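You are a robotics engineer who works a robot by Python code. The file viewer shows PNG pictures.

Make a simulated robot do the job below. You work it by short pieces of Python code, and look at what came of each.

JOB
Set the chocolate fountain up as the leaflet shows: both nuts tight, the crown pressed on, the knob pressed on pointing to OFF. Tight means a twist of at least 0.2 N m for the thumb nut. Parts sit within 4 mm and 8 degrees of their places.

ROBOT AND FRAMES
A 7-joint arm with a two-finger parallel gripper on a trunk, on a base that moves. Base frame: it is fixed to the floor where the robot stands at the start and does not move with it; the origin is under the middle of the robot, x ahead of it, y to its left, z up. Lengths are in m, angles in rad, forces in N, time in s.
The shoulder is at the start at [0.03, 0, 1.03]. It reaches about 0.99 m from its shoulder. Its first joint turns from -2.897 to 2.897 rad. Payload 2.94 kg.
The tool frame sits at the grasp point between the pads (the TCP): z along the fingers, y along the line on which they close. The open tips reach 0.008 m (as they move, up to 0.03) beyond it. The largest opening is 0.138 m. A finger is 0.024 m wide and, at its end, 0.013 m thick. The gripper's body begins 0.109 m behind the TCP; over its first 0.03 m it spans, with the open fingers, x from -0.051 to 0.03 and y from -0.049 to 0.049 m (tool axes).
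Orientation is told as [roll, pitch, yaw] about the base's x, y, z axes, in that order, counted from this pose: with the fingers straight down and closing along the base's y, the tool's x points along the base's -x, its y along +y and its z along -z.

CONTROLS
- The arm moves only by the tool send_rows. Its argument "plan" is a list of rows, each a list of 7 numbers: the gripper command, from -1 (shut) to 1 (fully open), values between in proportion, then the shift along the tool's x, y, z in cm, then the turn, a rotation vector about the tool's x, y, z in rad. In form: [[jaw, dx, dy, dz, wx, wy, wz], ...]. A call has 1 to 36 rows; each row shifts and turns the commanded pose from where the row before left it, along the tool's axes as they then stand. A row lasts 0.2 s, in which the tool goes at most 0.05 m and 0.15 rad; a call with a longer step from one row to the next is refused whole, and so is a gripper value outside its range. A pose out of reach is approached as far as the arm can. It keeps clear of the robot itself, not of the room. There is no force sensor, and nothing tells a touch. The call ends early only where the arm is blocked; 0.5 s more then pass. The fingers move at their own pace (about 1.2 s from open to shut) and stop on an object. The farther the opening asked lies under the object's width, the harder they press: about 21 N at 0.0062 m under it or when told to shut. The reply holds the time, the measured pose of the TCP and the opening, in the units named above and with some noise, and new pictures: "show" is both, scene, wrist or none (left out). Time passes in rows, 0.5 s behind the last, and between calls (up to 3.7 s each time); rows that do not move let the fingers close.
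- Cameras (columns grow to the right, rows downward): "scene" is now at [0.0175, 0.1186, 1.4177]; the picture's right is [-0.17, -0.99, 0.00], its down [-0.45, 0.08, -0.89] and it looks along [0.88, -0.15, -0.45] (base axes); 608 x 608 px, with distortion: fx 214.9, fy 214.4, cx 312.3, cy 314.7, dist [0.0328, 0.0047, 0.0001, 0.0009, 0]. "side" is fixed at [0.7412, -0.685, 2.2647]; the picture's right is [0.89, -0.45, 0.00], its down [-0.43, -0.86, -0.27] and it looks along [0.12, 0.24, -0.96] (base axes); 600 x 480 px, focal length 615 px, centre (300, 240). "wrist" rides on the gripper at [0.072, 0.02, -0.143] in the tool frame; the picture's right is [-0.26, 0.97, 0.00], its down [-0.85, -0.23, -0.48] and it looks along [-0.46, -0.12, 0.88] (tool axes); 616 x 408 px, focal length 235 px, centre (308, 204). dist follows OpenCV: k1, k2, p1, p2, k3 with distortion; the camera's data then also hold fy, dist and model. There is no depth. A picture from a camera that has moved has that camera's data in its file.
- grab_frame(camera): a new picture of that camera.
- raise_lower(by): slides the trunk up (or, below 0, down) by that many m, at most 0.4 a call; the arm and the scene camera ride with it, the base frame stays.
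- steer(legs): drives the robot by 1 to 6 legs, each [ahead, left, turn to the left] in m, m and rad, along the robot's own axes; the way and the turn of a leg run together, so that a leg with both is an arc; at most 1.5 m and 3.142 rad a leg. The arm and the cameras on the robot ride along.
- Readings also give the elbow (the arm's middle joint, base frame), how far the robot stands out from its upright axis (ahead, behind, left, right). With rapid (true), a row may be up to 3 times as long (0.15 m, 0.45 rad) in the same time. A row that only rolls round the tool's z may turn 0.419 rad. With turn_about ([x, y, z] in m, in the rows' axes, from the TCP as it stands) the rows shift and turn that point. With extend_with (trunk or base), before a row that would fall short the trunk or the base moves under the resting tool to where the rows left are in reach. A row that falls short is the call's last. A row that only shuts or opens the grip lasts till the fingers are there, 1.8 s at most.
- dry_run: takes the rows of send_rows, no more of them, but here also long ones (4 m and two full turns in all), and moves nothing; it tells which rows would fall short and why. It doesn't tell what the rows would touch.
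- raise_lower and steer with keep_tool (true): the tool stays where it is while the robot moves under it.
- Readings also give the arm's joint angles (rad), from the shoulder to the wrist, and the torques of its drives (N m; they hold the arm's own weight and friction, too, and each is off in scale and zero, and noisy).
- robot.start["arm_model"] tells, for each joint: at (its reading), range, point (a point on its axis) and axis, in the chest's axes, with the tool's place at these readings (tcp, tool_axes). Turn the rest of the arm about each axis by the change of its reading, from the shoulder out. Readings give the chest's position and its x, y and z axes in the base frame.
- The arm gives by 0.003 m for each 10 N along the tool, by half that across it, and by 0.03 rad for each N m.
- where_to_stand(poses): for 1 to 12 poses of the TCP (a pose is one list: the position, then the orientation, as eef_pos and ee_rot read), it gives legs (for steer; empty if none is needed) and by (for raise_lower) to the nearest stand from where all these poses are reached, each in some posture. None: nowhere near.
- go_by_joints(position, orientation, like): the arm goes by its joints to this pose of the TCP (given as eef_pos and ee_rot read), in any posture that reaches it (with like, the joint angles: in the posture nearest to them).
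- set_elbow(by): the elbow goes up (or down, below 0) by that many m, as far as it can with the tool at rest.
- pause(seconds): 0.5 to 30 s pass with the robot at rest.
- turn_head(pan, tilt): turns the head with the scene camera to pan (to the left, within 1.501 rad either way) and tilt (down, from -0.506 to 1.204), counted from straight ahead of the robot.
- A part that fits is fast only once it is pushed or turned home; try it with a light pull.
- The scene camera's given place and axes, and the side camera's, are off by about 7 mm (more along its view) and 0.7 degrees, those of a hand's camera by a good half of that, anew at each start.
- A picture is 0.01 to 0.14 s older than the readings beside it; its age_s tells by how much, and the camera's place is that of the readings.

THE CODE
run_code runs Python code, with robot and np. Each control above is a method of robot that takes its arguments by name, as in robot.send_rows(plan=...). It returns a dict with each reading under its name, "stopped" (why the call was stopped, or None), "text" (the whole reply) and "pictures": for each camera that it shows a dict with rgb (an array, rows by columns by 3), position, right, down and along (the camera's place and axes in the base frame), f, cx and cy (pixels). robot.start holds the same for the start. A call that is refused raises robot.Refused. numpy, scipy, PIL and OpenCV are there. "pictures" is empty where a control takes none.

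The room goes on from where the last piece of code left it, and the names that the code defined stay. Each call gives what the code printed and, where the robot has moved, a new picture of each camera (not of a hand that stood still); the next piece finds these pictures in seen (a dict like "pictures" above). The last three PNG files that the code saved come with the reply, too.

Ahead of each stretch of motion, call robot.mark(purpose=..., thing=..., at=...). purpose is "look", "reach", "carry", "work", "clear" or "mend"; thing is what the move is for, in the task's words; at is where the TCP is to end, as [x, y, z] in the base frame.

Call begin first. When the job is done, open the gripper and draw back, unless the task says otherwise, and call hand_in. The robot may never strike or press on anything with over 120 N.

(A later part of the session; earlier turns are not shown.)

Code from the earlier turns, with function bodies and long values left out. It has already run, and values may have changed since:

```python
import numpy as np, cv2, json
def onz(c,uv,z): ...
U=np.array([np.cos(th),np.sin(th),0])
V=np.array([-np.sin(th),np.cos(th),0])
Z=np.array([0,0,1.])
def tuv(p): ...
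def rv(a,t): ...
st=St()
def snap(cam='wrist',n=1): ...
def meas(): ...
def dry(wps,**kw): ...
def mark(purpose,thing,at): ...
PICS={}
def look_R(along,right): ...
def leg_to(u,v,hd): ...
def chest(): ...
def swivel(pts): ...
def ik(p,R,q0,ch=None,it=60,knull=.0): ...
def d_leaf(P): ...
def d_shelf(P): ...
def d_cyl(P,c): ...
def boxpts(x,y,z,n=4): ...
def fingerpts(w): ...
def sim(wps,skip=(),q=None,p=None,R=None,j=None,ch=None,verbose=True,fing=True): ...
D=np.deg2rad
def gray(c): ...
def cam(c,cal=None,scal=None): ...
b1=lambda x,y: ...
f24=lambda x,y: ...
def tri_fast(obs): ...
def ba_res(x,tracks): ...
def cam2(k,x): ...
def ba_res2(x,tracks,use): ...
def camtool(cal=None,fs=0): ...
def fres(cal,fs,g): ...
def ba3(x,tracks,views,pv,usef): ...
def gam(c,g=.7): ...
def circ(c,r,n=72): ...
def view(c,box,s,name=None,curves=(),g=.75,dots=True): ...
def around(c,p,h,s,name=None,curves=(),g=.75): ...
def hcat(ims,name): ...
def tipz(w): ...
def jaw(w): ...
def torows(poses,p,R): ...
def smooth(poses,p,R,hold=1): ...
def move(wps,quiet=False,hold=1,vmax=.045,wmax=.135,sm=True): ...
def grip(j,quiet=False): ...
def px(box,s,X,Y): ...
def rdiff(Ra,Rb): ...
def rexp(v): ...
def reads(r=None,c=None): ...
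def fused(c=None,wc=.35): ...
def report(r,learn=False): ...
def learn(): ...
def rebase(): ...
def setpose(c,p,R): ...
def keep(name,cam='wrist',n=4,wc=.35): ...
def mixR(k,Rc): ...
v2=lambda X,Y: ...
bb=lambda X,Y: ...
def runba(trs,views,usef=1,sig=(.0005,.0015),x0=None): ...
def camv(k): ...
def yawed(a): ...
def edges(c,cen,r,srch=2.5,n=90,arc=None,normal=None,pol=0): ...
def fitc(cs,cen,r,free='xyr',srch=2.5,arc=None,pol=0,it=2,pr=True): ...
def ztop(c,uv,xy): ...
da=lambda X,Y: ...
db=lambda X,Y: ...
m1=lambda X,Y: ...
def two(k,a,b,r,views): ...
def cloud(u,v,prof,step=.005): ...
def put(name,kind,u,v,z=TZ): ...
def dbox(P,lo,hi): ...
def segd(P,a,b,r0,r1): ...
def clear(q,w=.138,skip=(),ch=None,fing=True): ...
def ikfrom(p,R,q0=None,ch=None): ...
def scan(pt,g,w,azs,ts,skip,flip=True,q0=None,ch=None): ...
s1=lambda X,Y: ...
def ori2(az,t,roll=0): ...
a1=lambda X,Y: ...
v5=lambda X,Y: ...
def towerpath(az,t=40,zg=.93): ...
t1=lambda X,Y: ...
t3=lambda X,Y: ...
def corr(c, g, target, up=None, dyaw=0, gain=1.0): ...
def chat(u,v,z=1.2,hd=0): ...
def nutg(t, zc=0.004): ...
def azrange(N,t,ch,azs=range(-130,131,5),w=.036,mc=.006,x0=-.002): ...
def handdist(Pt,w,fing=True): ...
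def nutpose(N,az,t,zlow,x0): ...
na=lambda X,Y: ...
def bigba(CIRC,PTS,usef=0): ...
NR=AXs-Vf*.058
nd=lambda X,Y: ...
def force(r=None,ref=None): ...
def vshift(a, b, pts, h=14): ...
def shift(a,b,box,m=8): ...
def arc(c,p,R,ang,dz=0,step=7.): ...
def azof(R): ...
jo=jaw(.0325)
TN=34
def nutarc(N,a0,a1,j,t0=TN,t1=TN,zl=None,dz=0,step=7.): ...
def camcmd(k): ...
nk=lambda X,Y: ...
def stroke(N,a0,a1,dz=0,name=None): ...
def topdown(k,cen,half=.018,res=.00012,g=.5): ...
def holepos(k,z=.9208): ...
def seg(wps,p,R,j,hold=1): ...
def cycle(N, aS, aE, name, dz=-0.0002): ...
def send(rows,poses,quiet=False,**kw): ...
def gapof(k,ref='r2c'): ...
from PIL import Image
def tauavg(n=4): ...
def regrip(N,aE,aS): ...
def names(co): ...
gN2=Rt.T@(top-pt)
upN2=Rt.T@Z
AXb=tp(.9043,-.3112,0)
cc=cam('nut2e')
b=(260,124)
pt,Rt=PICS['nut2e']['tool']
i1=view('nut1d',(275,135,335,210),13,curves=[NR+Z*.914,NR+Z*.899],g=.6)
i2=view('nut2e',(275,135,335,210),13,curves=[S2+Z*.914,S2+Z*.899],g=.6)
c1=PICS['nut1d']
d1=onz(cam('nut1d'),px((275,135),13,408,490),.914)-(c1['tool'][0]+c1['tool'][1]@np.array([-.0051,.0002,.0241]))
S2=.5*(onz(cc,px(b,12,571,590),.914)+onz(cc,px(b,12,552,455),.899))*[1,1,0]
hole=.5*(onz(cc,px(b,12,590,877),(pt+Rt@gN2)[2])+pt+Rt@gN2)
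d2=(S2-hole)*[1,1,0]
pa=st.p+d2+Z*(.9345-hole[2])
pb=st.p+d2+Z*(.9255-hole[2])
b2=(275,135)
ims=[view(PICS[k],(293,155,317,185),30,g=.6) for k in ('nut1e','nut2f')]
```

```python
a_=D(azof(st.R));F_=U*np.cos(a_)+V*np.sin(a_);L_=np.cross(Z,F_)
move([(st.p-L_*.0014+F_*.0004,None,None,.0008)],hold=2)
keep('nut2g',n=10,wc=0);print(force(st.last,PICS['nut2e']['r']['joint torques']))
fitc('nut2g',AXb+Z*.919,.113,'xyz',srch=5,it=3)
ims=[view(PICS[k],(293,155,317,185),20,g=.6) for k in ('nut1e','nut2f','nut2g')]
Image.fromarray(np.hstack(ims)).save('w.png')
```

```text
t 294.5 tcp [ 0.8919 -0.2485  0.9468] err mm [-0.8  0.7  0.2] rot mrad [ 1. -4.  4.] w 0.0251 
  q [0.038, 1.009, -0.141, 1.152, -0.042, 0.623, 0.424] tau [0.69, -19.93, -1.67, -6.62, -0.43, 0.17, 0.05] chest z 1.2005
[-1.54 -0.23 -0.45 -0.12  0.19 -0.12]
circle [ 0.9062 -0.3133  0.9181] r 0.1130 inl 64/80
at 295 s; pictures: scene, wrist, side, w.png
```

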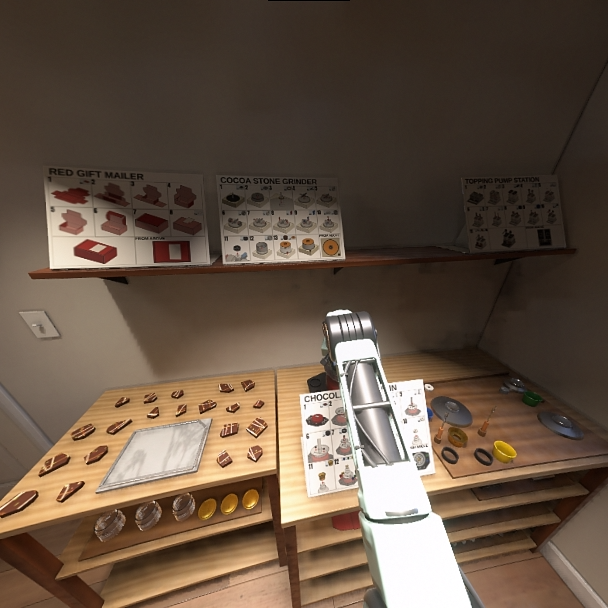

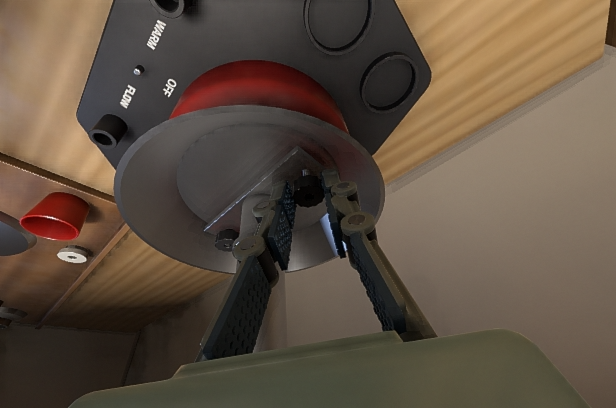

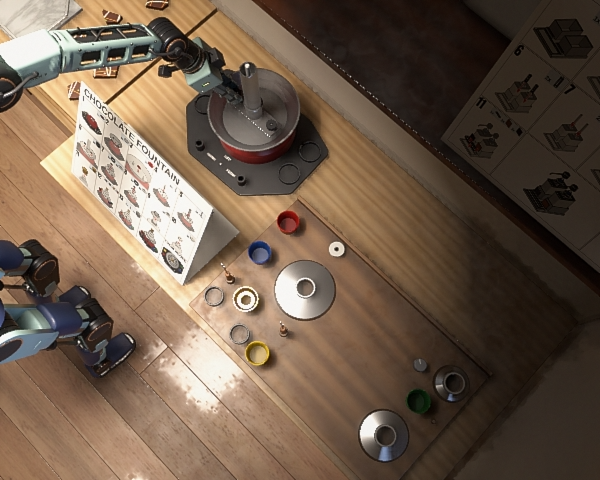

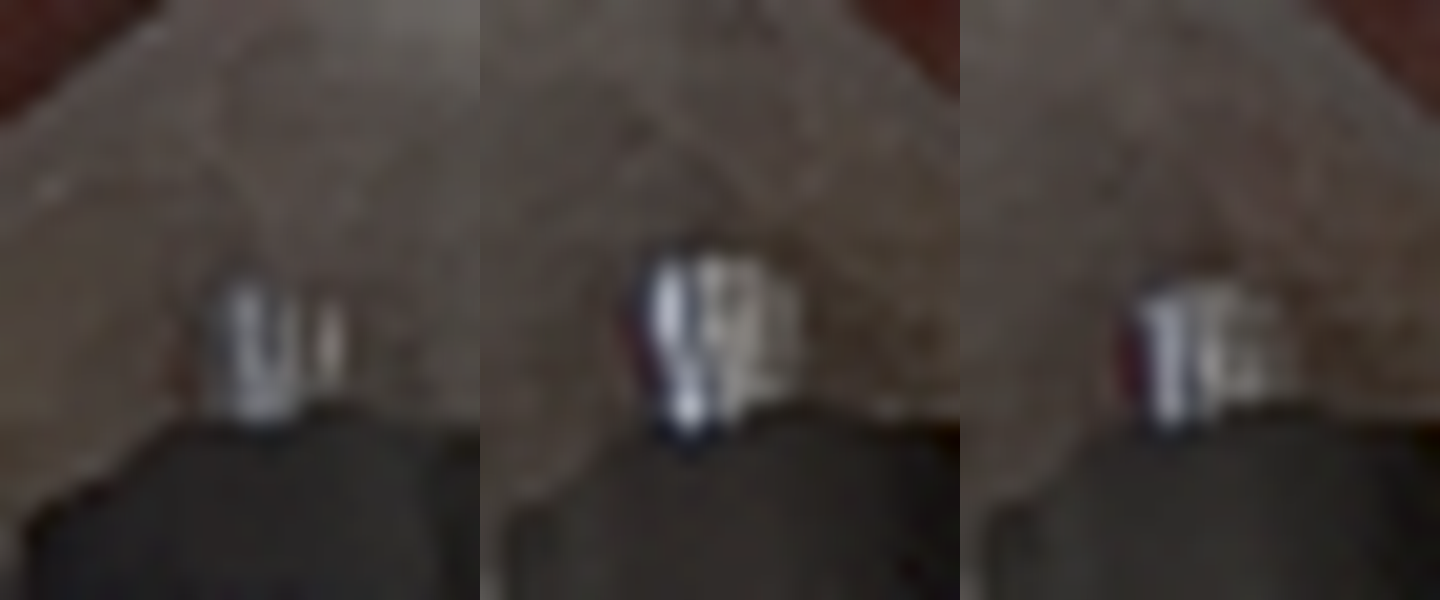

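```python
move([(st.p-Z*.0045+U*.0004,None,None,.002)],hold=1)
keep('nut2h',n=8,wc=0);print(force(st.last,PICS['nut2e']['r']['joint torques']))
fitc('nut2h',AXb+Z*.919,.113,'xyz',srch=5,it=3)
c=PICS['nut2h'];print(tuv(c['tool'][0]+c['tool'][1]@gN2))
ims=[view(PICS[k],(280,150,330,210),10,g=.6) for k in ('nut1g','nut1h','nut2h')]
Image.fromarray(np.hstack(ims)).save('w.png')
```

```text
t 295.8 tcp [ 0.893  -0.249   0.9424] err mm [-0.1  0.2  0.2] rot mrad [ 1. -3.  3.] w 0.0251 
  q [0.04, 1.019, -0.141, 1.148, -0.042, 0.618, 0.424] tau [0.93, -20.07, -1.56, -6.75, -0.43, -0.26, 0.01] chest z 1.2005
[-0.4  -0.74 -1.25 -0.03  0.02 -0.01]
circle [ 0.9069 -0.3136  0.9186] r 0.1130 inl 62/72
[ 0.9052 -0.2555  0.9216]
at 296 s; pictures: scene, wrist, side, w.png
```

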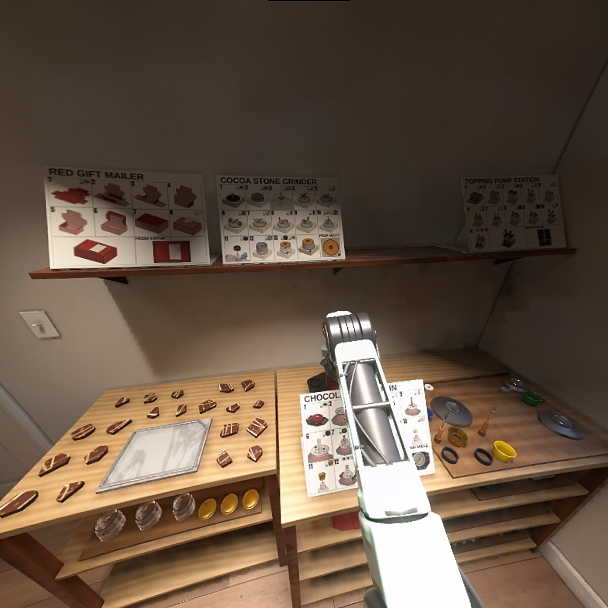

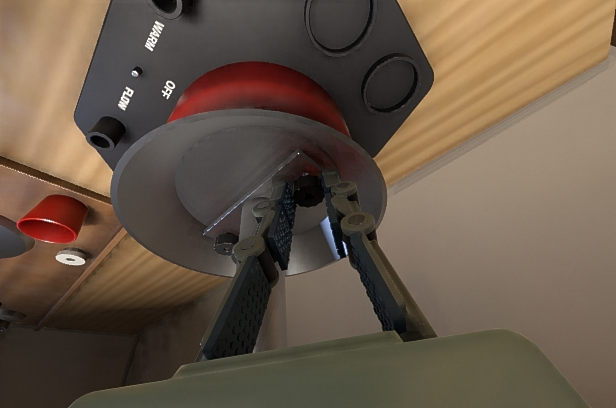

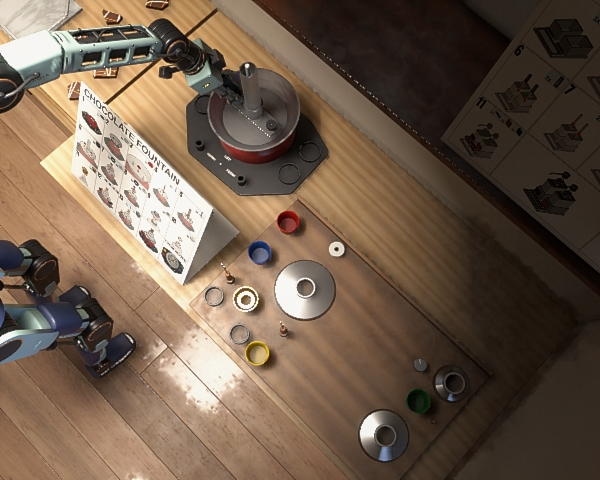

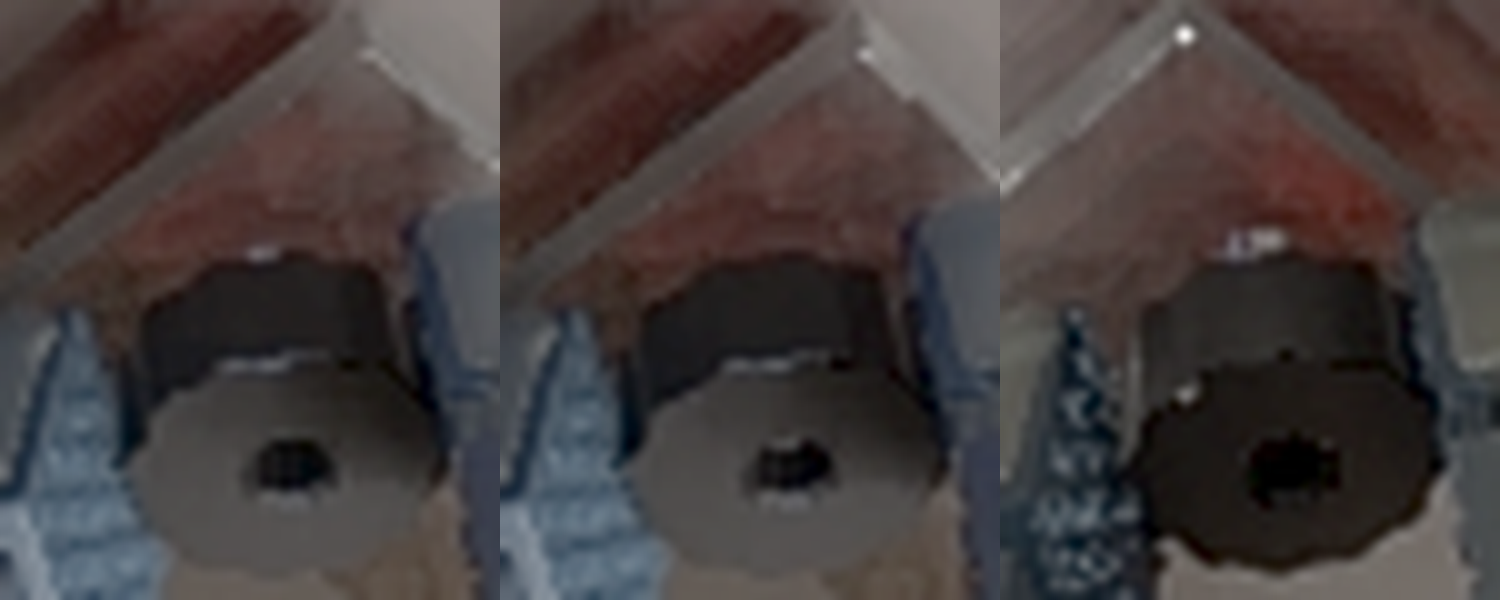

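```python
AXL=(st.p+st.R@gN2)*[1,1,0];print(tuv(AXL))
def turnwps(N,p_,R_,da,j_,dz=0,step=7):
    n_=int(np.ceil(abs(da)/step));return [(N+rv(Z,D(da*k/n_))@(p_-N)+Z*dz*k/n_,rv(Z,D(da*k/n_))@R_,j_) for k in range(1,n_+1)]
pdn=st.p-Z*.0048
w2=turnwps(AXL,pdn,st.R,-40,-1,dz=-.0002)
sim([(pdn,st.R,jaw(.025))]+[(a,b_,jaw(.025)) for a,b_,_ in w2],skip=('studL',))
robot.mark(purpose='work',thing='left thumb nut',at=[float(x) for x in w2[-1][0]])
move([(pdn,None,None,.002)],hold=1)
keep('nut2i',n=8,wc=0);print(force(st.last,PICS['nut2e']['r']['joint torques']))
fitc('nut2i',AXb+Z*.919,.113,'xyz',srch=5,it=3)
c=PICS['nut2i'];print(tuv(c['tool'][0]+c['tool'][1]@gN2))
ims=[view(PICS[k],(280,150,330,210),10,g=.6) for k in ('nut1g','nut1h','nut2i')]
Image.fromarray(np.hstack(ims)).save('w.png')
```

```text
[ 0.9052 -0.2557  0.    ]
n 13 ikerr 0.0000 q [-0.11  1.27 -0.41  0.7   0.04  1.05  1.18] limit margin 0.66 clear [((0.006, 10), 'flange'), ((0.008, 0), 'tower'), ((0.01, 1), 'bowl'), ((0.039, 2), 'motor')]
t 297.1 tcp [ 0.8925 -0.2496  0.9393] err mm [-0.6 -0.4  2. ] rot mrad [-3. -1.  2.] w 0.0251 
  q [0.037, 1.025, -0.145, 1.147, -0.044, 0.616, 0.428] tau [0.63, -19.95, -1.28, -6.14, -0.34, -0.22, 0.11] chest z 1.2006
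[-1.22 -0.11 -1.75 -0.12 -0.18 -0.11]
circle [ 0.9065 -0.3146  0.9192] r 0.1130 inl 63/75
[ 0.9047 -0.2562  0.9185]
at 297 s; pictures: scene, wrist, side, w.png
```

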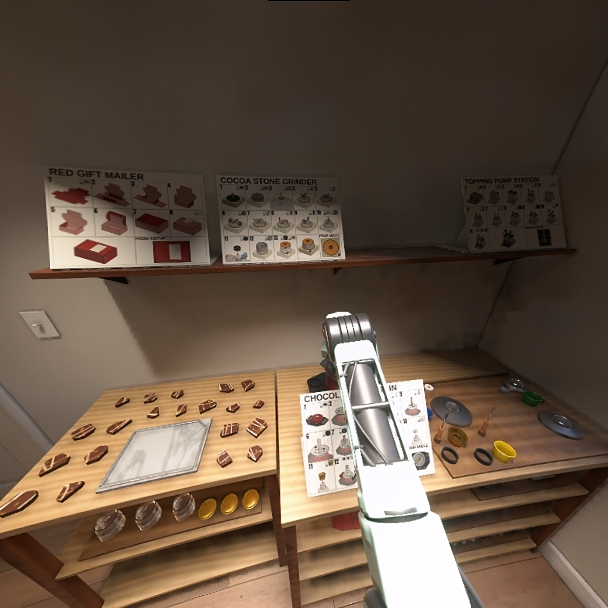

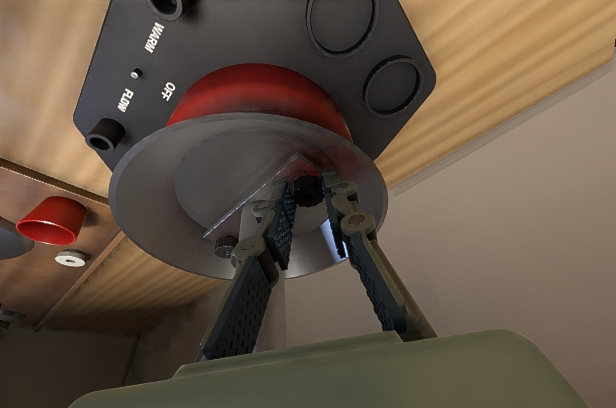

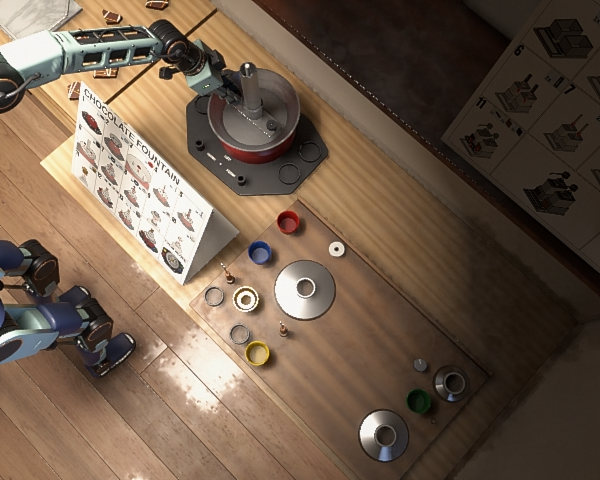

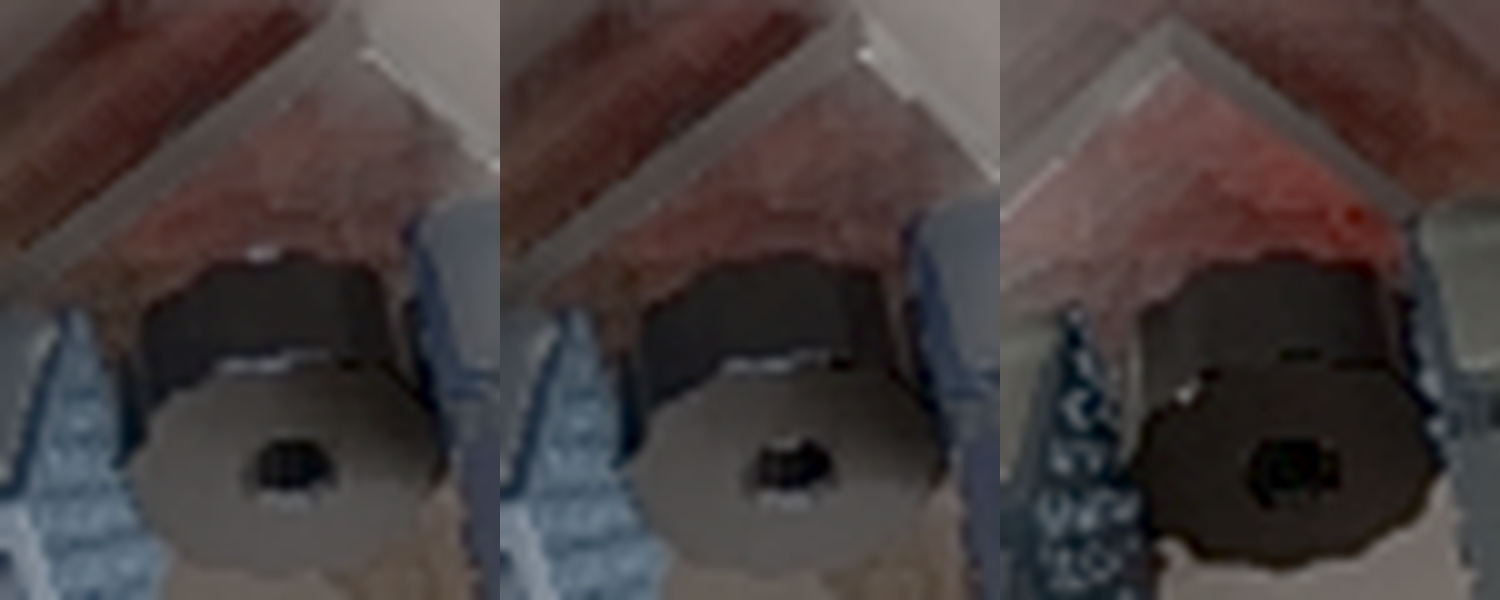

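```python
X0=.003;ZL=.9045
aS_,aE_=-15,-81
w2=turnwps(AXL,st.p,st.R,-38,-1,dz=-.0006,step=7.7)
P_=seg(w2,st.p,st.R,-1,0);P_+=[(P_[-1][0],P_[-1][1],jo)]
back=nutarc(AXL,-66,-40,jo,t0=24,t1=34,step=7)+nutarc(AXL,-40,aS_,jo,step=8.4)
q=sim(back,p=P_[-1][0],R=P_[-1][1],j=jo,skip=('studL',))
q=sim(nutarc(AXL,aS_,aE_,jo,step=8.4),q=q,p=back[-1][0],R=back[-1][1],j=jo,skip=('studL',))
P_+=seg(back,P_[-1][0],P_[-1][1],jo,1)
r=send(torows(P_,st.p,st.R),P_)
keep('l1',n=8,wc=.3)
around('l1',AXL+Z*.92,40,12,'w.png',[circ(AXL+Z*.92,.013)],g=.55)
```

```text
n 14 ikerr 0.0000 q [ 0.12  0.93 -0.03  1.43 -0.25  0.19  0.36] limit margin 0.79 clear [((0.001, 13), 'tower'), ((0.006, 13), 'flange'), ((0.009, 10), 'bowl'), ((0.038, 13), 'motor')]
n 16 ikerr 0.0000 q [-0.17  1.48 -0.66  0.37  0.06  1.28  1.51] limit margin 0.34 clear [((0.003, 0), 'tower'), ((0.006, 15), 'flange'), ((0.009, 0), 'bowl'), ((0.038, 0), 'motor')]
t 301.2 tcp [ 0.8914 -0.2517  0.9368] err mm [-0.   0.4  0.7] rot mrad [-4. -1. -2.] w 0.0325 
  q [0.12, 0.927, -0.037, 1.442, -0.257, 0.188, 0.37] tau [0.27, -19.24, 0.38, -6.9, -0.16, -0.65, 0.01] chest z 1.2005
box (np.int64(268), np.int64(155)) s 12
at 301 s; pictures: scene, wrist, side, w.png
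```

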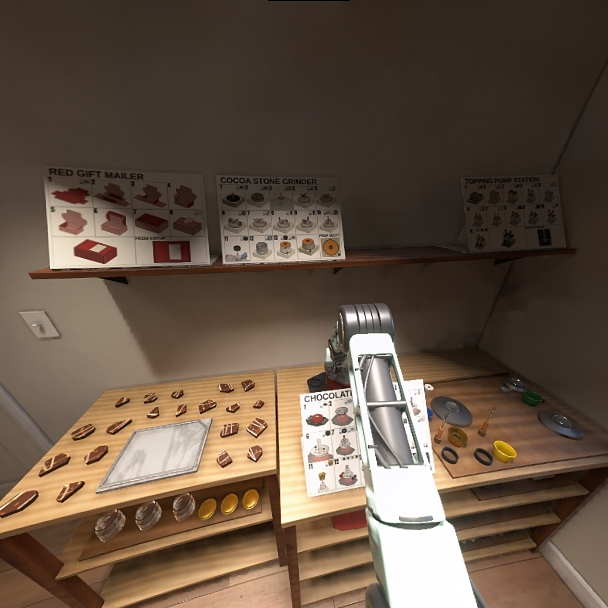

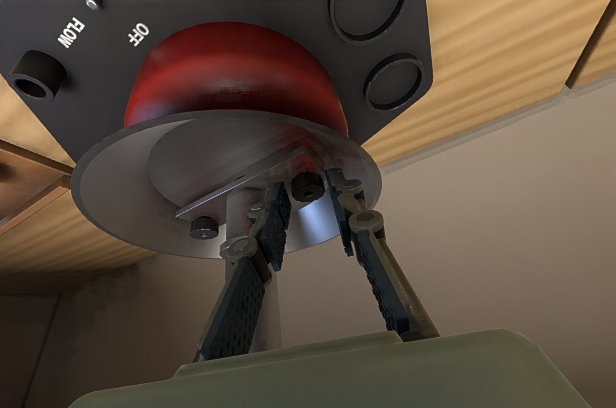

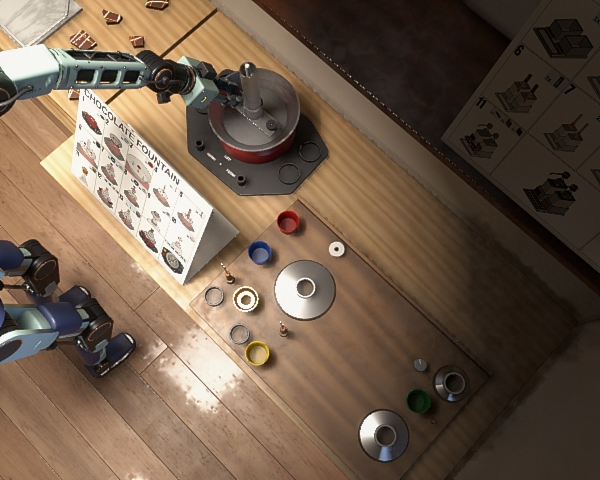

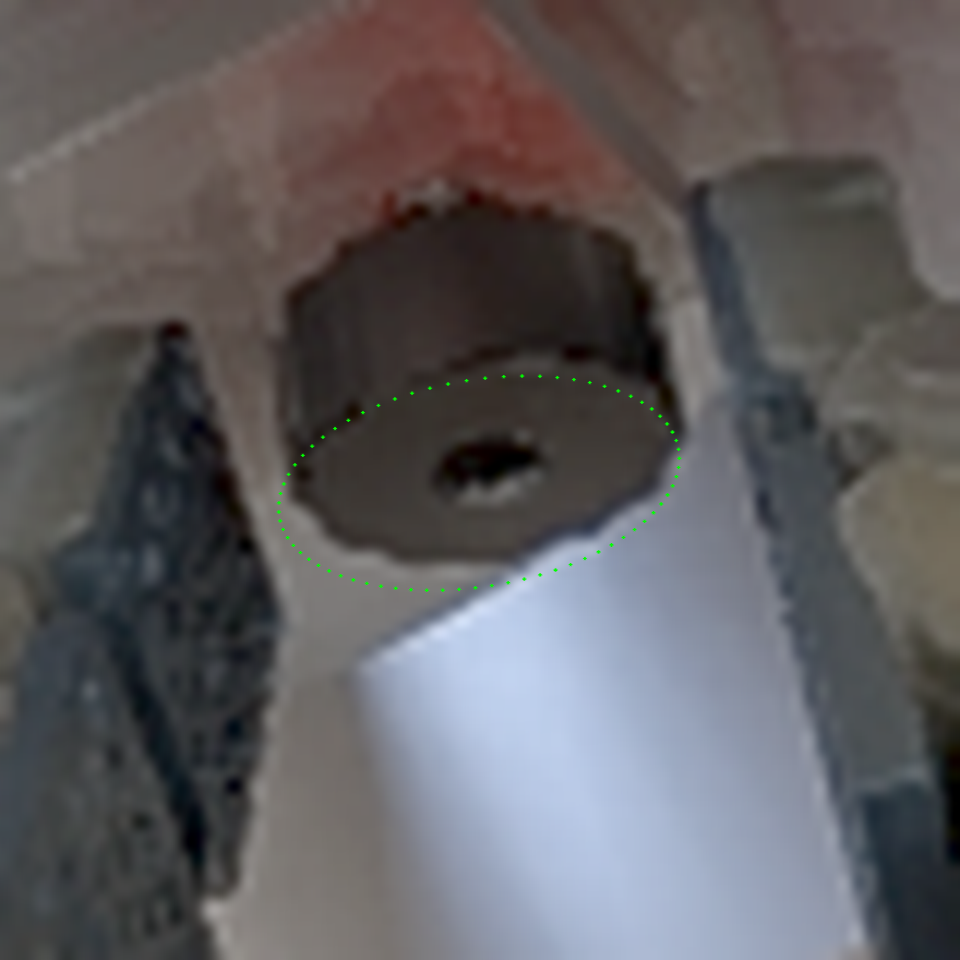

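```python
AXL=AXL+V*.0003-U*.0002
aS_,aE_=-16,-79;nl=1
def cyc2(name,dz=-.0005):
    global ZL
    P_=[(st.p,st.R,-1)]
    P_+=seg(nutarc(AXL,aS_,aE_,-1,dz=dz,step=8.45),st.p,st.R,-1,0)
    P_+=[(P_[-1][0],P_[-1][1],-1),(P_[-1][0],P_[-1][1],jo)]
    ZL=max(.903,ZL-.0001)
    P_+=seg(nutarc(AXL,aE_,aS_,jo,step=8.45),P_[-1][0],P_[-1][1],jo,0)
    r=send(torows(P_,st.p,st.R),P_,quiet=True)
    pm,Rm=fused(wc=0);e=pm-st.p;st.p=st.p+.3*e
    c=keep(name,n=4,wc=.3)
    print(name,'t',r['t'],'err',np.round(tuv(e)*1e3,1),'tau',r['joint torques'],'shift nut',np.round(shift(PICS['l1'],c,(293,182,324,203)),2),'bg',np.round(shift(PICS['l1'],c,(170,190,230,245)),2))
print(dry(nutarc(AXL,aS_,aE_,-1,step=8.45)))
robot.mark(purpose='work',thing='left thumb nut',at=[float(x) for x in st.p])
for i in range(3):
    nl+=1;cyc2('l%d'%nl)
ims=[view(PICS['l%d'%k],(280,160,340,215),6.5,g=.55) for k in range(1,5)]
Image.fromarray(np.hstack(ims)).save('w.png')
```

```text
('every row is in reach', 9)
l2 t 307.7 err [-0.5  0.3  0.5] tau [-0.29, -19.07, -0.64, -6.95, -0.22, -0.79, 0.09] shift nut [1.18 0.84] bg [2.09 2.1 ]
l3 t 313.6 err [-1.1  1.2 -0.4] tau [0.54, -19.24, -0.33, -6.98, -0.2, -0.68, -0.02] shift nut [0.79 1.82] bg [1.92 2.64]
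l4 t 319.0 err [-0.8  0.2  0.1] tau [0.27, -19.45, -0.8, -6.89, -0.15, -0.74, 0.01] shift nut [0.84 0.47] bg [1.73 0.94]
at 319 s; pictures: scene, wrist, side, w.png
```

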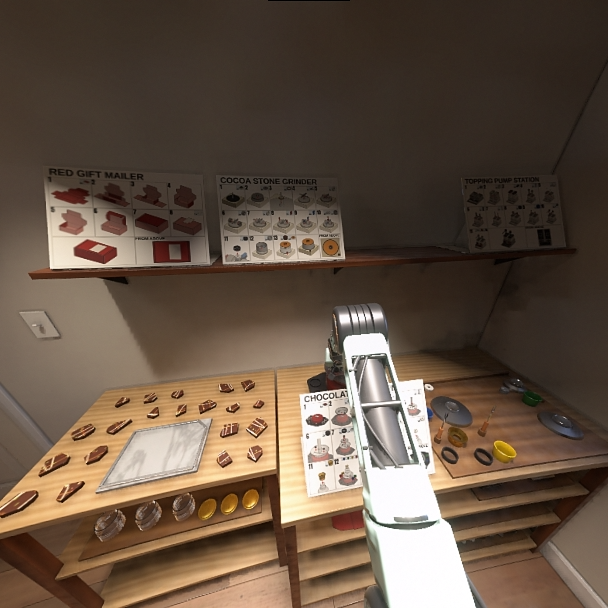

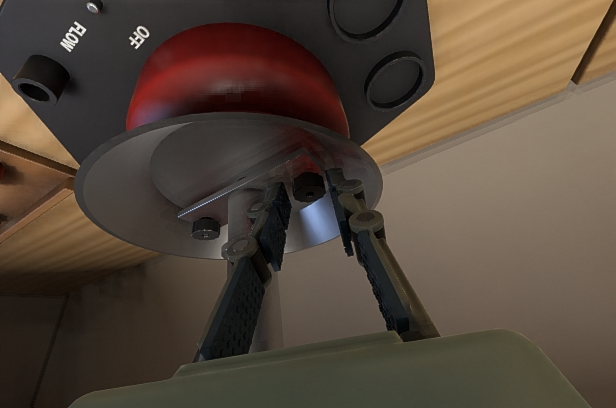

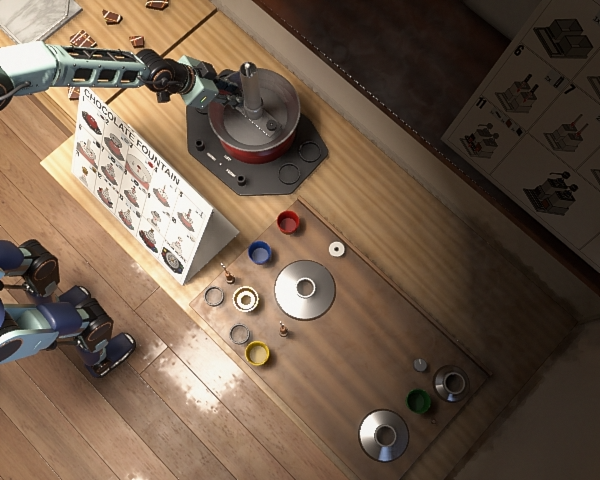

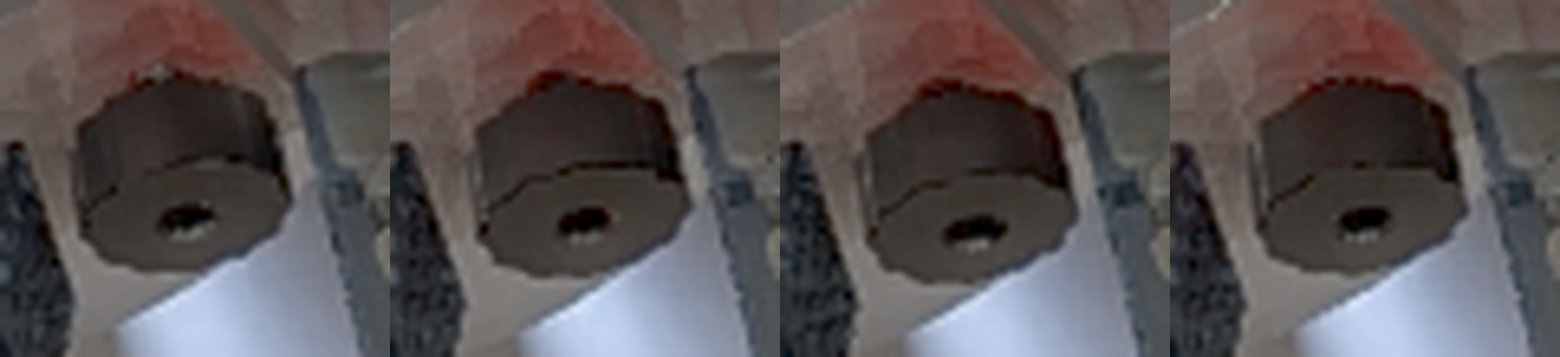

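```python
AXL=AXL+V*.0007+U*.0002
def gapL(k,k0='l2'):
    a=shift(PICS[k0],PICS[k],(296,184,323,203));b_=shift(PICS[k0],PICS[k],(270,140,312,168));return np.round(a,2),np.round(a-b_,2)
def cyc2(name,dz=-.0005):
    global ZL
    p_,R_=nutpose(AXL,aS_,TN,ZL,X0)
    P_=[(st.p,st.R,-1)]
    P_+=seg(nutarc(AXL,aS_,aE_,-1,dz=dz,step=8.45),st.p,st.R,-1,0)
    P_+=[(P_[-1][0],P_[-1][1],-1),(P_[-1][0],P_[-1][1],jo)]
    ZL=max(.903,ZL-.0001)
    P_+=seg(nutarc(AXL,aE_,aS_,jo,step=8.45),P_[-1][0],P_[-1][1],jo,0)
    r=send(torows(P_,st.p,st.R),P_,quiet=True)
    pm,Rm=fused(wc=0);e=pm-st.p;st.p=st.p+.25*e
    c=keep(name,n=6,wc=.3)
    print(name,'t',r['t'],'err',np.round(tuv(e)*1e3,1),'tau',r['joint torques'],'nut,gap',*gapL(name))
for k in (1,3,4): print(k,gapL('l%d'%k))
for i in range(5):
    nl+=1;cyc2('l%d'%nl)
ims=[view(PICS['l%d'%k],(270,140,340,215),5.5,g=.55) for k in (2,5,7,9)]
Image.fromarray(np.hstack(ims)).save('w.png')
```

```text
1 (array([-1.09, -0.86], dtype=float32), array([-0.13,  0.12], dtype=float32))
3 (array([-0.28,  0.97], dtype=float32), array([-0.07, -0.61], dtype=float32))
4 (array([-0.27, -0.35], dtype=float32), array([-0.29, -0.5 ], dtype=float32))
l5 t 324.6 err [-0.7 -0.8  0.6] tau [-0.01, -19.4, -0.49, -6.82, -0.18, -0.7, 0.02] nut,gap [ 0.16 -0.96] [ 0.03 -0.76]
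l6 t 330.3 err [ 0.2 -0.1  0.2] tau [0.1, -18.94, -0.73, -7.02, -0.13, -0.69, 0.05] nut,gap [ 0.28 -0.89] [-0.24 -0.89]
l7 t 335.8 err [-0.  -1.1 -0.4] tau [-0.3, -19.99, -1.32, -6.91, -0.23, -0.89, 0.01] nut,gap [ 1.59 -0.99] [ 0.02 -0.82]
l8 t 341.3 err [ 0.5 -0.3 -1.3] tau [0.28, -18.72, -1.06, -7.15, -0.19, -0.69, 0.01] nut,gap [-0.04  0.36] [-0.04 -1.08]
l9 t 346.6 err [-0.3 -1.   0.7] tau [-1.08, -19.69, -0.6, -6.66, -0.24, -0.89, 0.06] nut,gap [ 0.86 -0.99] [ 0.38 -1.69]
at 347 s; pictures: scene, wrist, side, w.png
```

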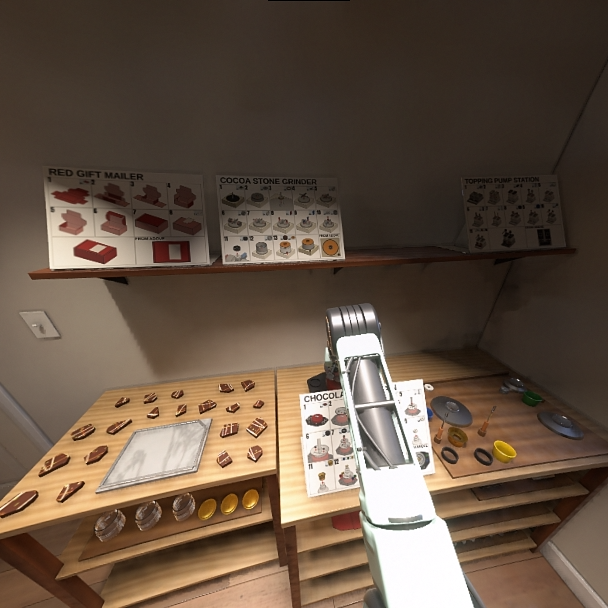

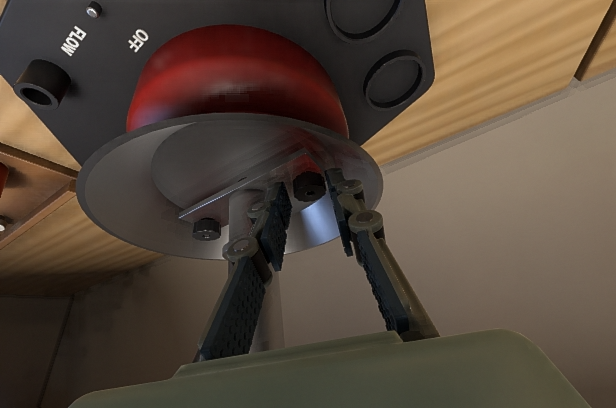

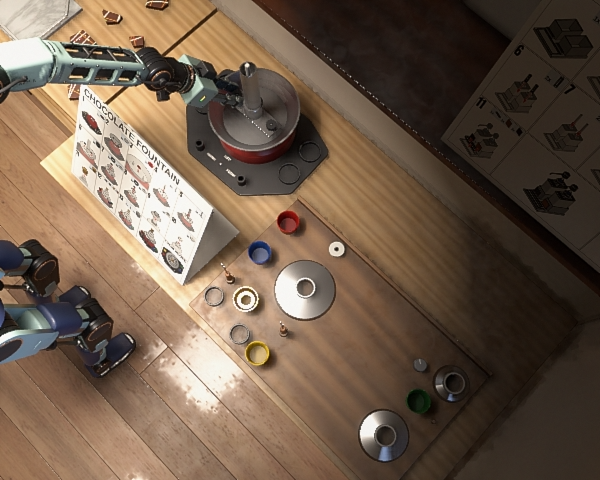

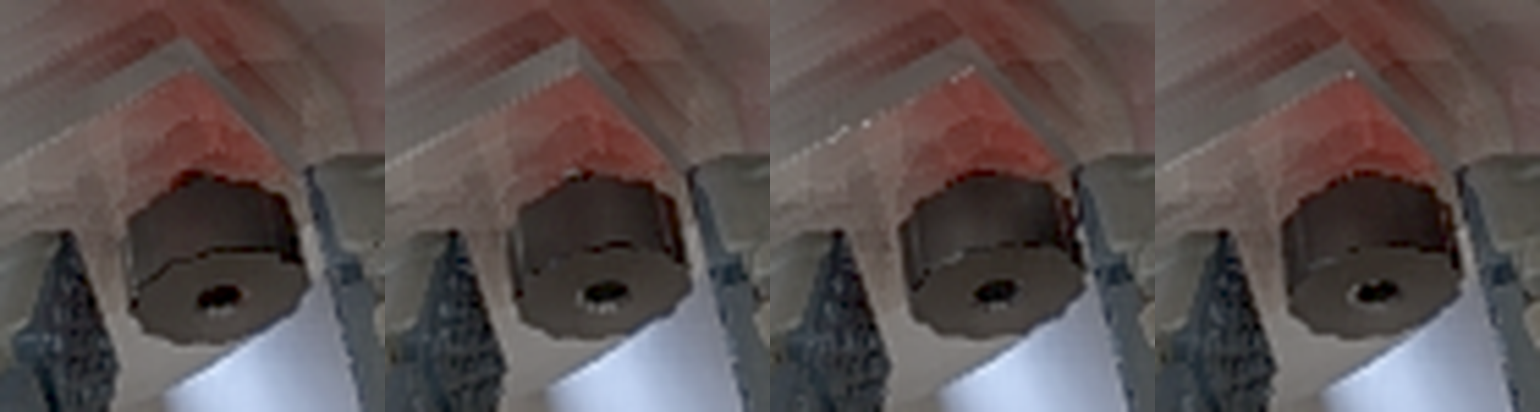

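```python
Lft=V*np.cos(D(16))+U*np.sin(D(16))
def centreL(k,gain=.6):
    global AXL
    x_=gapL(k)[0][0]
    if np.isfinite(x_): AXL=AXL+Lft*np.clip(gain*(x_+1.5)*.00072,-.001,.0013)
centreL('l%d'%nl,.75)
def cyc2(name,dz=-.0004):
    global ZL
    p_,R_=nutpose(AXL,aS_,TN,ZL,X0)
    P_=[(p_,R_,-1),(p_,R_,-1)] if np.linalg.norm(p_-st.p)>.0012 else [(st.p,st.R,-1)]
    P_+=seg(nutarc(AXL,aS_,aE_,-1,dz=dz,step=8.45),P_[-1][0],P_[-1][1],-1,0)
    P_+=[(P_[-1][0],P_[-1][1],-1),(P_[-1][0],P_[-1][1],jo)]
    ZL=max(.903,ZL-.0001)
    P_+=seg(nutarc(AXL,aE_,aS_,jo,step=8.45),P_[-1][0],P_[-1][1],jo,0)
    r=send(torows(P_,st.p,st.R),P_,quiet=True)
    pm,Rm=fused(wc=0);e=pm-st.p;st.p=st.p+.2*(e-Lft*(e@Lft))
    c=keep(name,n=6,wc=.3)
    print(name,'t',r['t'],'err',np.round(tuv(e)*1e3,1),'tau',r['joint torques'],'nut,gap',*gapL(name))
    centreL(name,.45)
for i in range(8):
    nl+=1;cyc2('l%d'%nl)
print(tuv(AXL))
ims=[view(PICS['l%d'%k],(270,140,340,215),5.5,g=.55) for k in (2,11,14,17)]
Image.fromarray(np.hstack(ims)).save('w.png')
```

```text
l10 t 351.9 err [ 0.4 -0.2 -0.7] tau [0.39, -20.06, -1.28, -6.77, -0.16, -0.72, -0.02] nut,gap [-2.37  0.5 ] [-0.03 -1.24]
l11 t 357.4 err [-0.6  0.2  1.2] tau [0.38, -19.39, -0.97, -6.93, -0.09, -0.73, 0.0] nut,gap [-2.53 -0.88] [ 0.27 -1.84]
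l12 t 362.9 err [ 0.2 -1.   0.8] tau [-0.03, -19.58, -1.27, -6.98, -0.16, -0.76, -0.01] nut,gap [ 0.32 -1.71] [-0.23 -1.77]
l13 t 368.4 err [ 0.8 -1.1 -0.1] tau [0.43, -18.84, -1.73, -6.73, -0.07, -0.73, 0.05] nut,gap [-0.26 -1.28] [-0.34 -1.84]
l14 t 373.9 err [-0.4 -0.2  0.8] tau [0.32, -19.0, -1.87, -7.05, -0.05, -0.83, 0.07] nut,gap [-1.   -0.98] [-0.36 -2.09]
l15 t 379.4 err [-0.2 -0.4  0.4] tau [0.04, -19.95, -1.75, -6.73, -0.18, -0.91, 0.05] nut,gap [-2.13 -1.74] [ 0.25 -2.23]
l16 t 384.9 err [ 0.9 -1.9  0.9] tau [-0.24, -19.78, -2.07, -6.87, -0.03, -0.75, 0.1] nut,gap [-0.24 -1.44] [ 0.02 -2.21]
l17 t 390.4 err [-0.7 -1.6  1.2] tau [-0.16, -19.55, -2.11, -6.94, -0.07, -0.72, 0.04] nut,gap [-1.11 -0.88] [-0.02 -2.64]
[ 0.9058 -0.2527  0.    ]
at 390 s; pictures: scene, wrist, side, w.png
```

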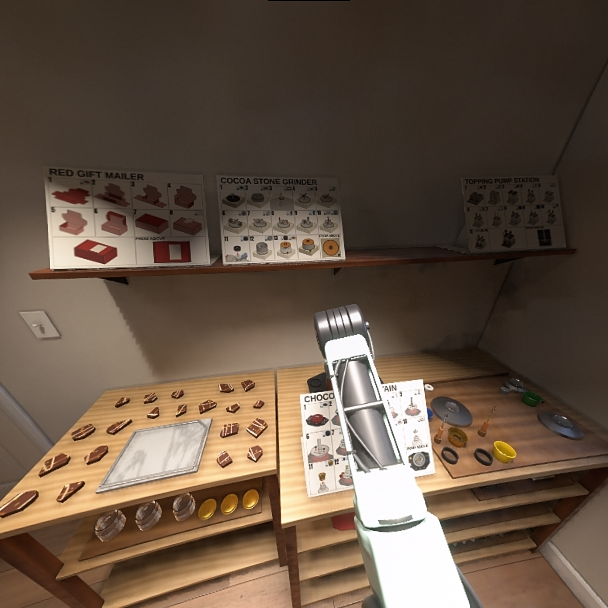

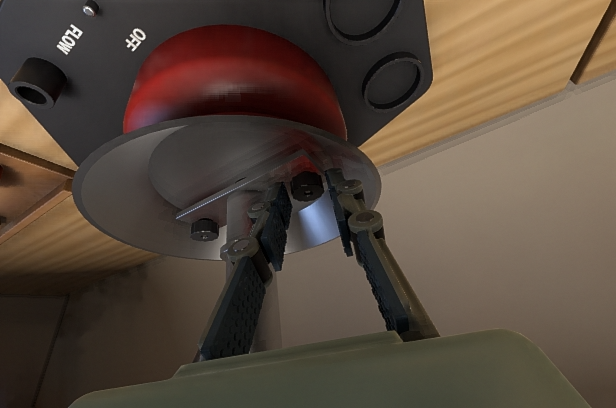

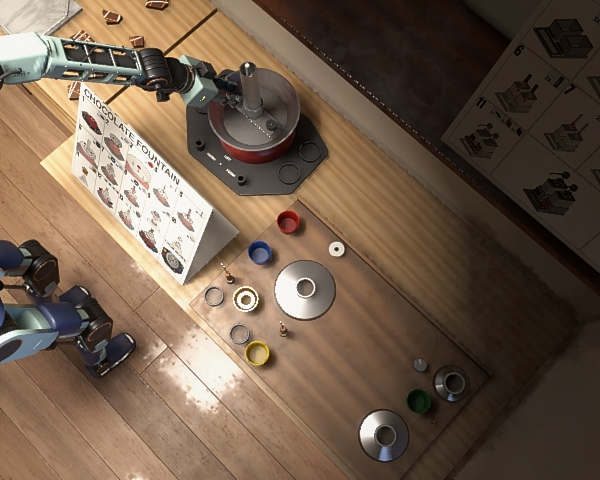

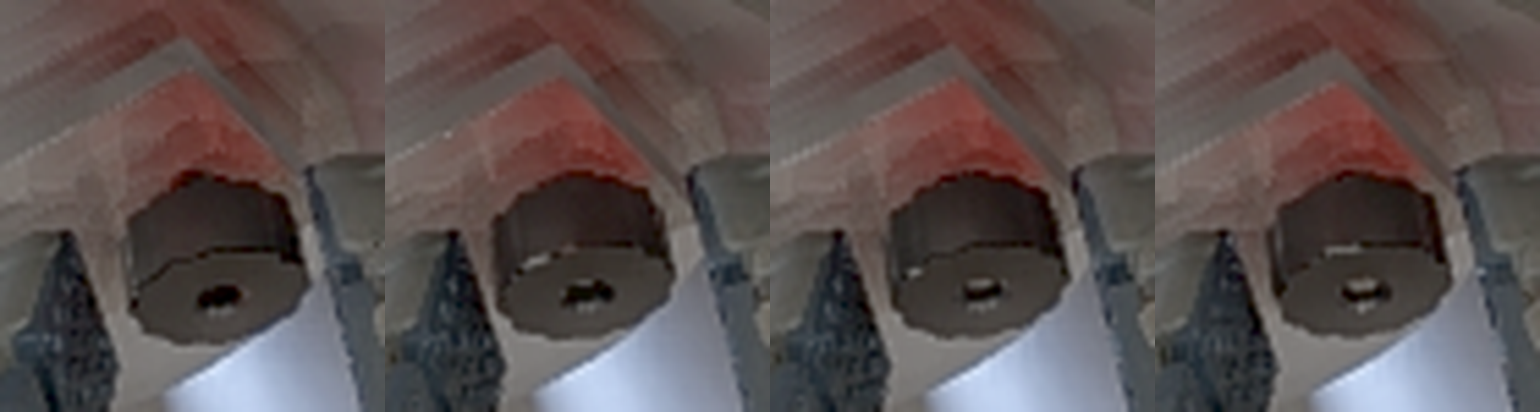

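```python
for i in range(3):
    nl+=1;cyc2('l%d'%nl)
def fwdL(name,a0,a1,dz=-.0003,grip_=True):
    P_=[(st.p,st.R,-1)] if grip_ else []
    P_+=seg(nutarc(AXL,a0,a1,-1,dz=dz,step=8.45),st.p,st.R,-1,0)
    r=send(torows(P_,st.p,st.R),P_,quiet=True);keep(name,n=4,wc=.3)
    print(name,'w',r['width'],'tau',r['joint torques'],'err',np.round(tuv(np.array(r['eef_pos'])-st.p)*1e3,1));return r
def backL(name,a1,a0):
    P_=[(st.p,st.R,jo)]+seg(nutarc(AXL,a1,a0,jo,step=8.45),st.p,st.R,jo,0)
    r=send(torows(P_,st.p,st.R),P_,quiet=True)
    pm,Rm=fused(wc=0);e=pm-st.p;st.p=st.p+.2*(e-Lft*(e@Lft));keep(name,n=6,wc=.3)
    print(name,'t',r['t'],'err',np.round(tuv(e)*1e3,1),'nut,gap',*gapL(name));centreL(name,.45)
for i in range(3):
    nl+=1;r=fwdL('l%de'%nl,aS_,aE_)
    if r['joint torques'][6]>.2 or r['width']<.02: break
    backL('l%d'%nl,aE_,aS_)
ims=[view(PICS[k],(270,140,340,215),5.5,g=.55) for k in list(PICS)[-4:]]
Image.fromarray(np.hstack(ims)).save('w.png')
```

```text
l18 t 396.1 err [ 0.  -0.8  0.7] tau [0.0, -18.44, -2.8, -6.53, -0.13, -0.68, 0.05] nut,gap [-0.13 -1.44] [-0.11 -2.68]
l19 t 401.6 err [-0.5 -0.1 -0.4] tau [0.09, -19.71, -2.62, -6.4, -0.11, -0.8, 0.0] nut,gap [-2.3   0.01] [ 0.71 -2.78]
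l20 t 407.1 err [ 1.7 -0.9  0.4] tau [0.53, -18.79, -2.74, -7.11, -0.06, -0.7, 0.1] nut,gap [-1.04 -2.26] [ 0.55 -2.67]
l21e w 0.0256 tau [-2.89, -22.2, -4.29, -4.12, 0.01, -0.34, 0.08] err [-1.1 -1.8 -0.7]
l21 t 412.8 err [ 0.9 -0.9  0.7] nut,gap [-0.3  -1.55] [ 0.69 -2.64]
l22e w 0.0249 tau [-2.82, -22.23, -4.15, -4.0, -0.19, -0.31, 0.07] err [-1.3 -2.9 -0.1]
l22 t 418.4 err [ 0.4 -0.9  1.4] nut,gap [-2.03 -1.76] [-0.22 -3.26]
l23e w 0.0254 tau [-1.71, -21.7, -4.16, -2.84, -0.27, -0.69, 0.03] err [-1.7 -2.9 -0.1]
l23 t 424.7 err [-1.  0.  1.] nut,gap [-1.81 -1.84] [ 0.05 -3.58]
at 425 s; pictures: scene, wrist, side, w.png
```

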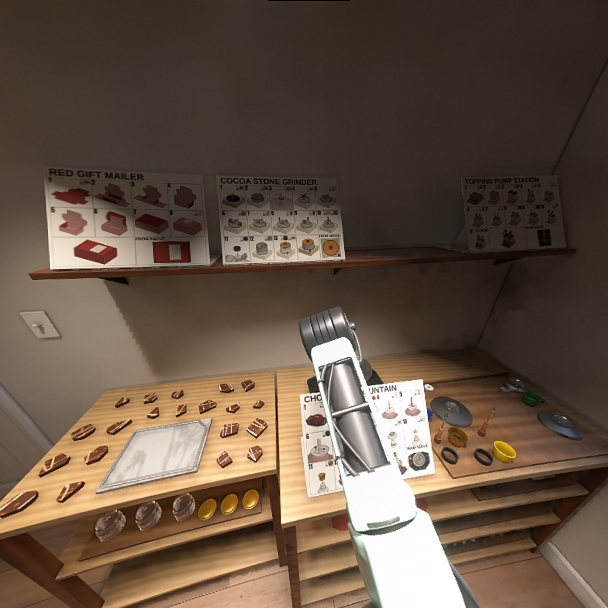

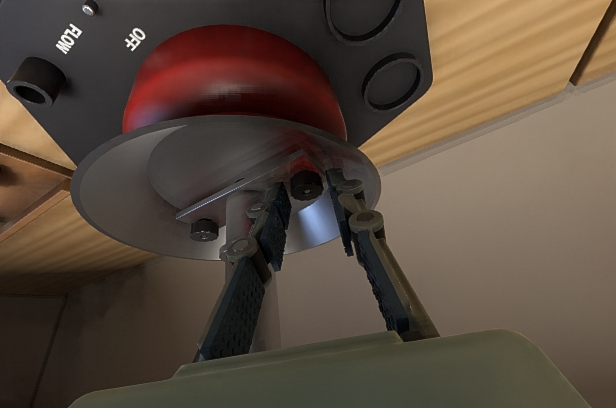

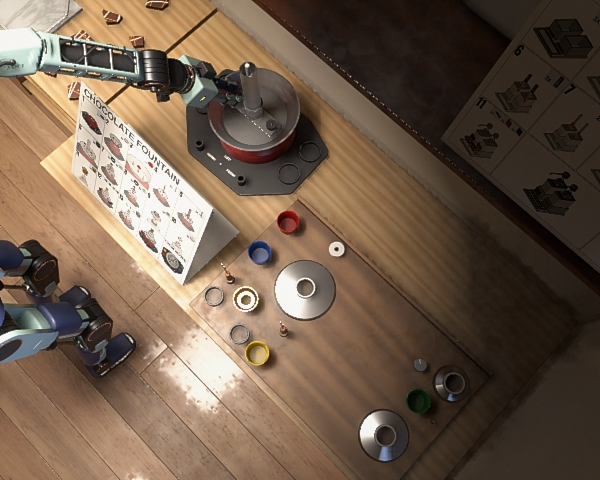

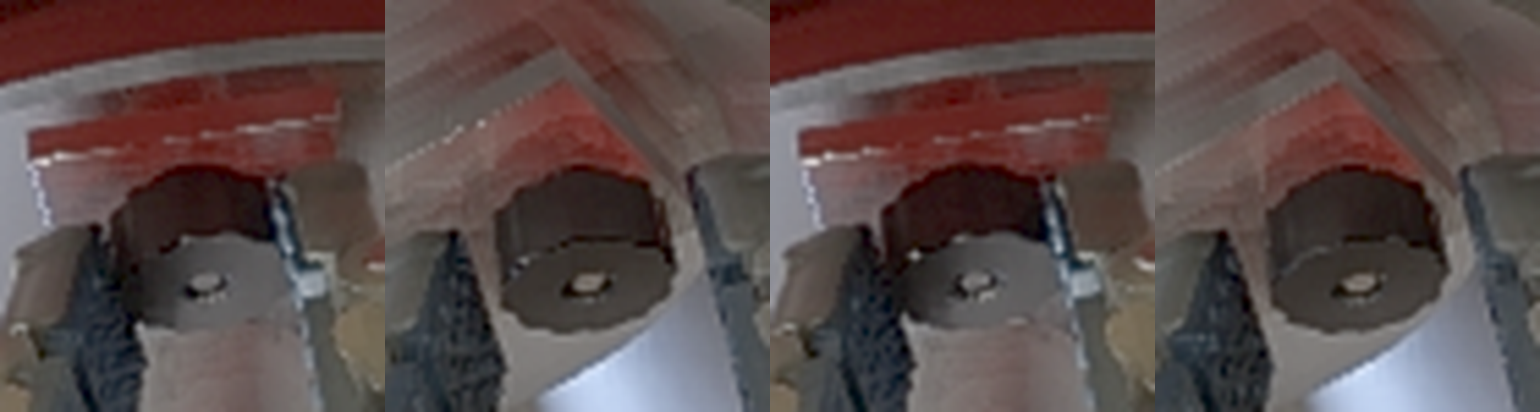

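```python
ZL=.902
for i in range(3):
    nl+=1
    if i==0:
        p_,R_=nutpose(AXL,aS_,TN,ZL,X0);P_=[(p_,R_,jo),(p_,R_,-1),(p_,R_,-1)]
        P_+=seg(nutarc(AXL,aS_,-68,-1,dz=-.0002,step=8.45),p_,R_,-1,0)
        r=send(torows(P_,st.p,st.R),P_,quiet=True);keep('l%de'%nl,n=4,wc=.3);print(r['width'],r['joint torques'])
    else: r=fwdL('l%de'%nl,aS_,-68,dz=-.0002)
    if r['joint torques'][6]>.17 or r['width']<.02: break
    backL('l%d'%nl,-68,aS_)
ims=[view(PICS[k],(270,140,340,215),5.5,g=.55) for k in list(PICS)[-4:]]
Image.fromarray(np.hstack(ims)).save('w.png');print(list(PICS)[-4:])
```

```text
0.0249 [-0.34, -21.09, -7.53, -3.65, -0.53, -0.92, 0.11]
l24 t 430.3 err [ 0.3 -0.1 -0.8] nut,gap [-1.24  0.02] [ 0.09 -3.46]
l25e w 0.0262 tau [-0.15, -21.12, -7.93, -3.47, -0.6, -1.14, 0.19] err [-0.7 -1.4 -0.4]
['l23', 'l24e', 'l24', 'l25e']
at 433 s; pictures: scene, wrist, side, w.png
```

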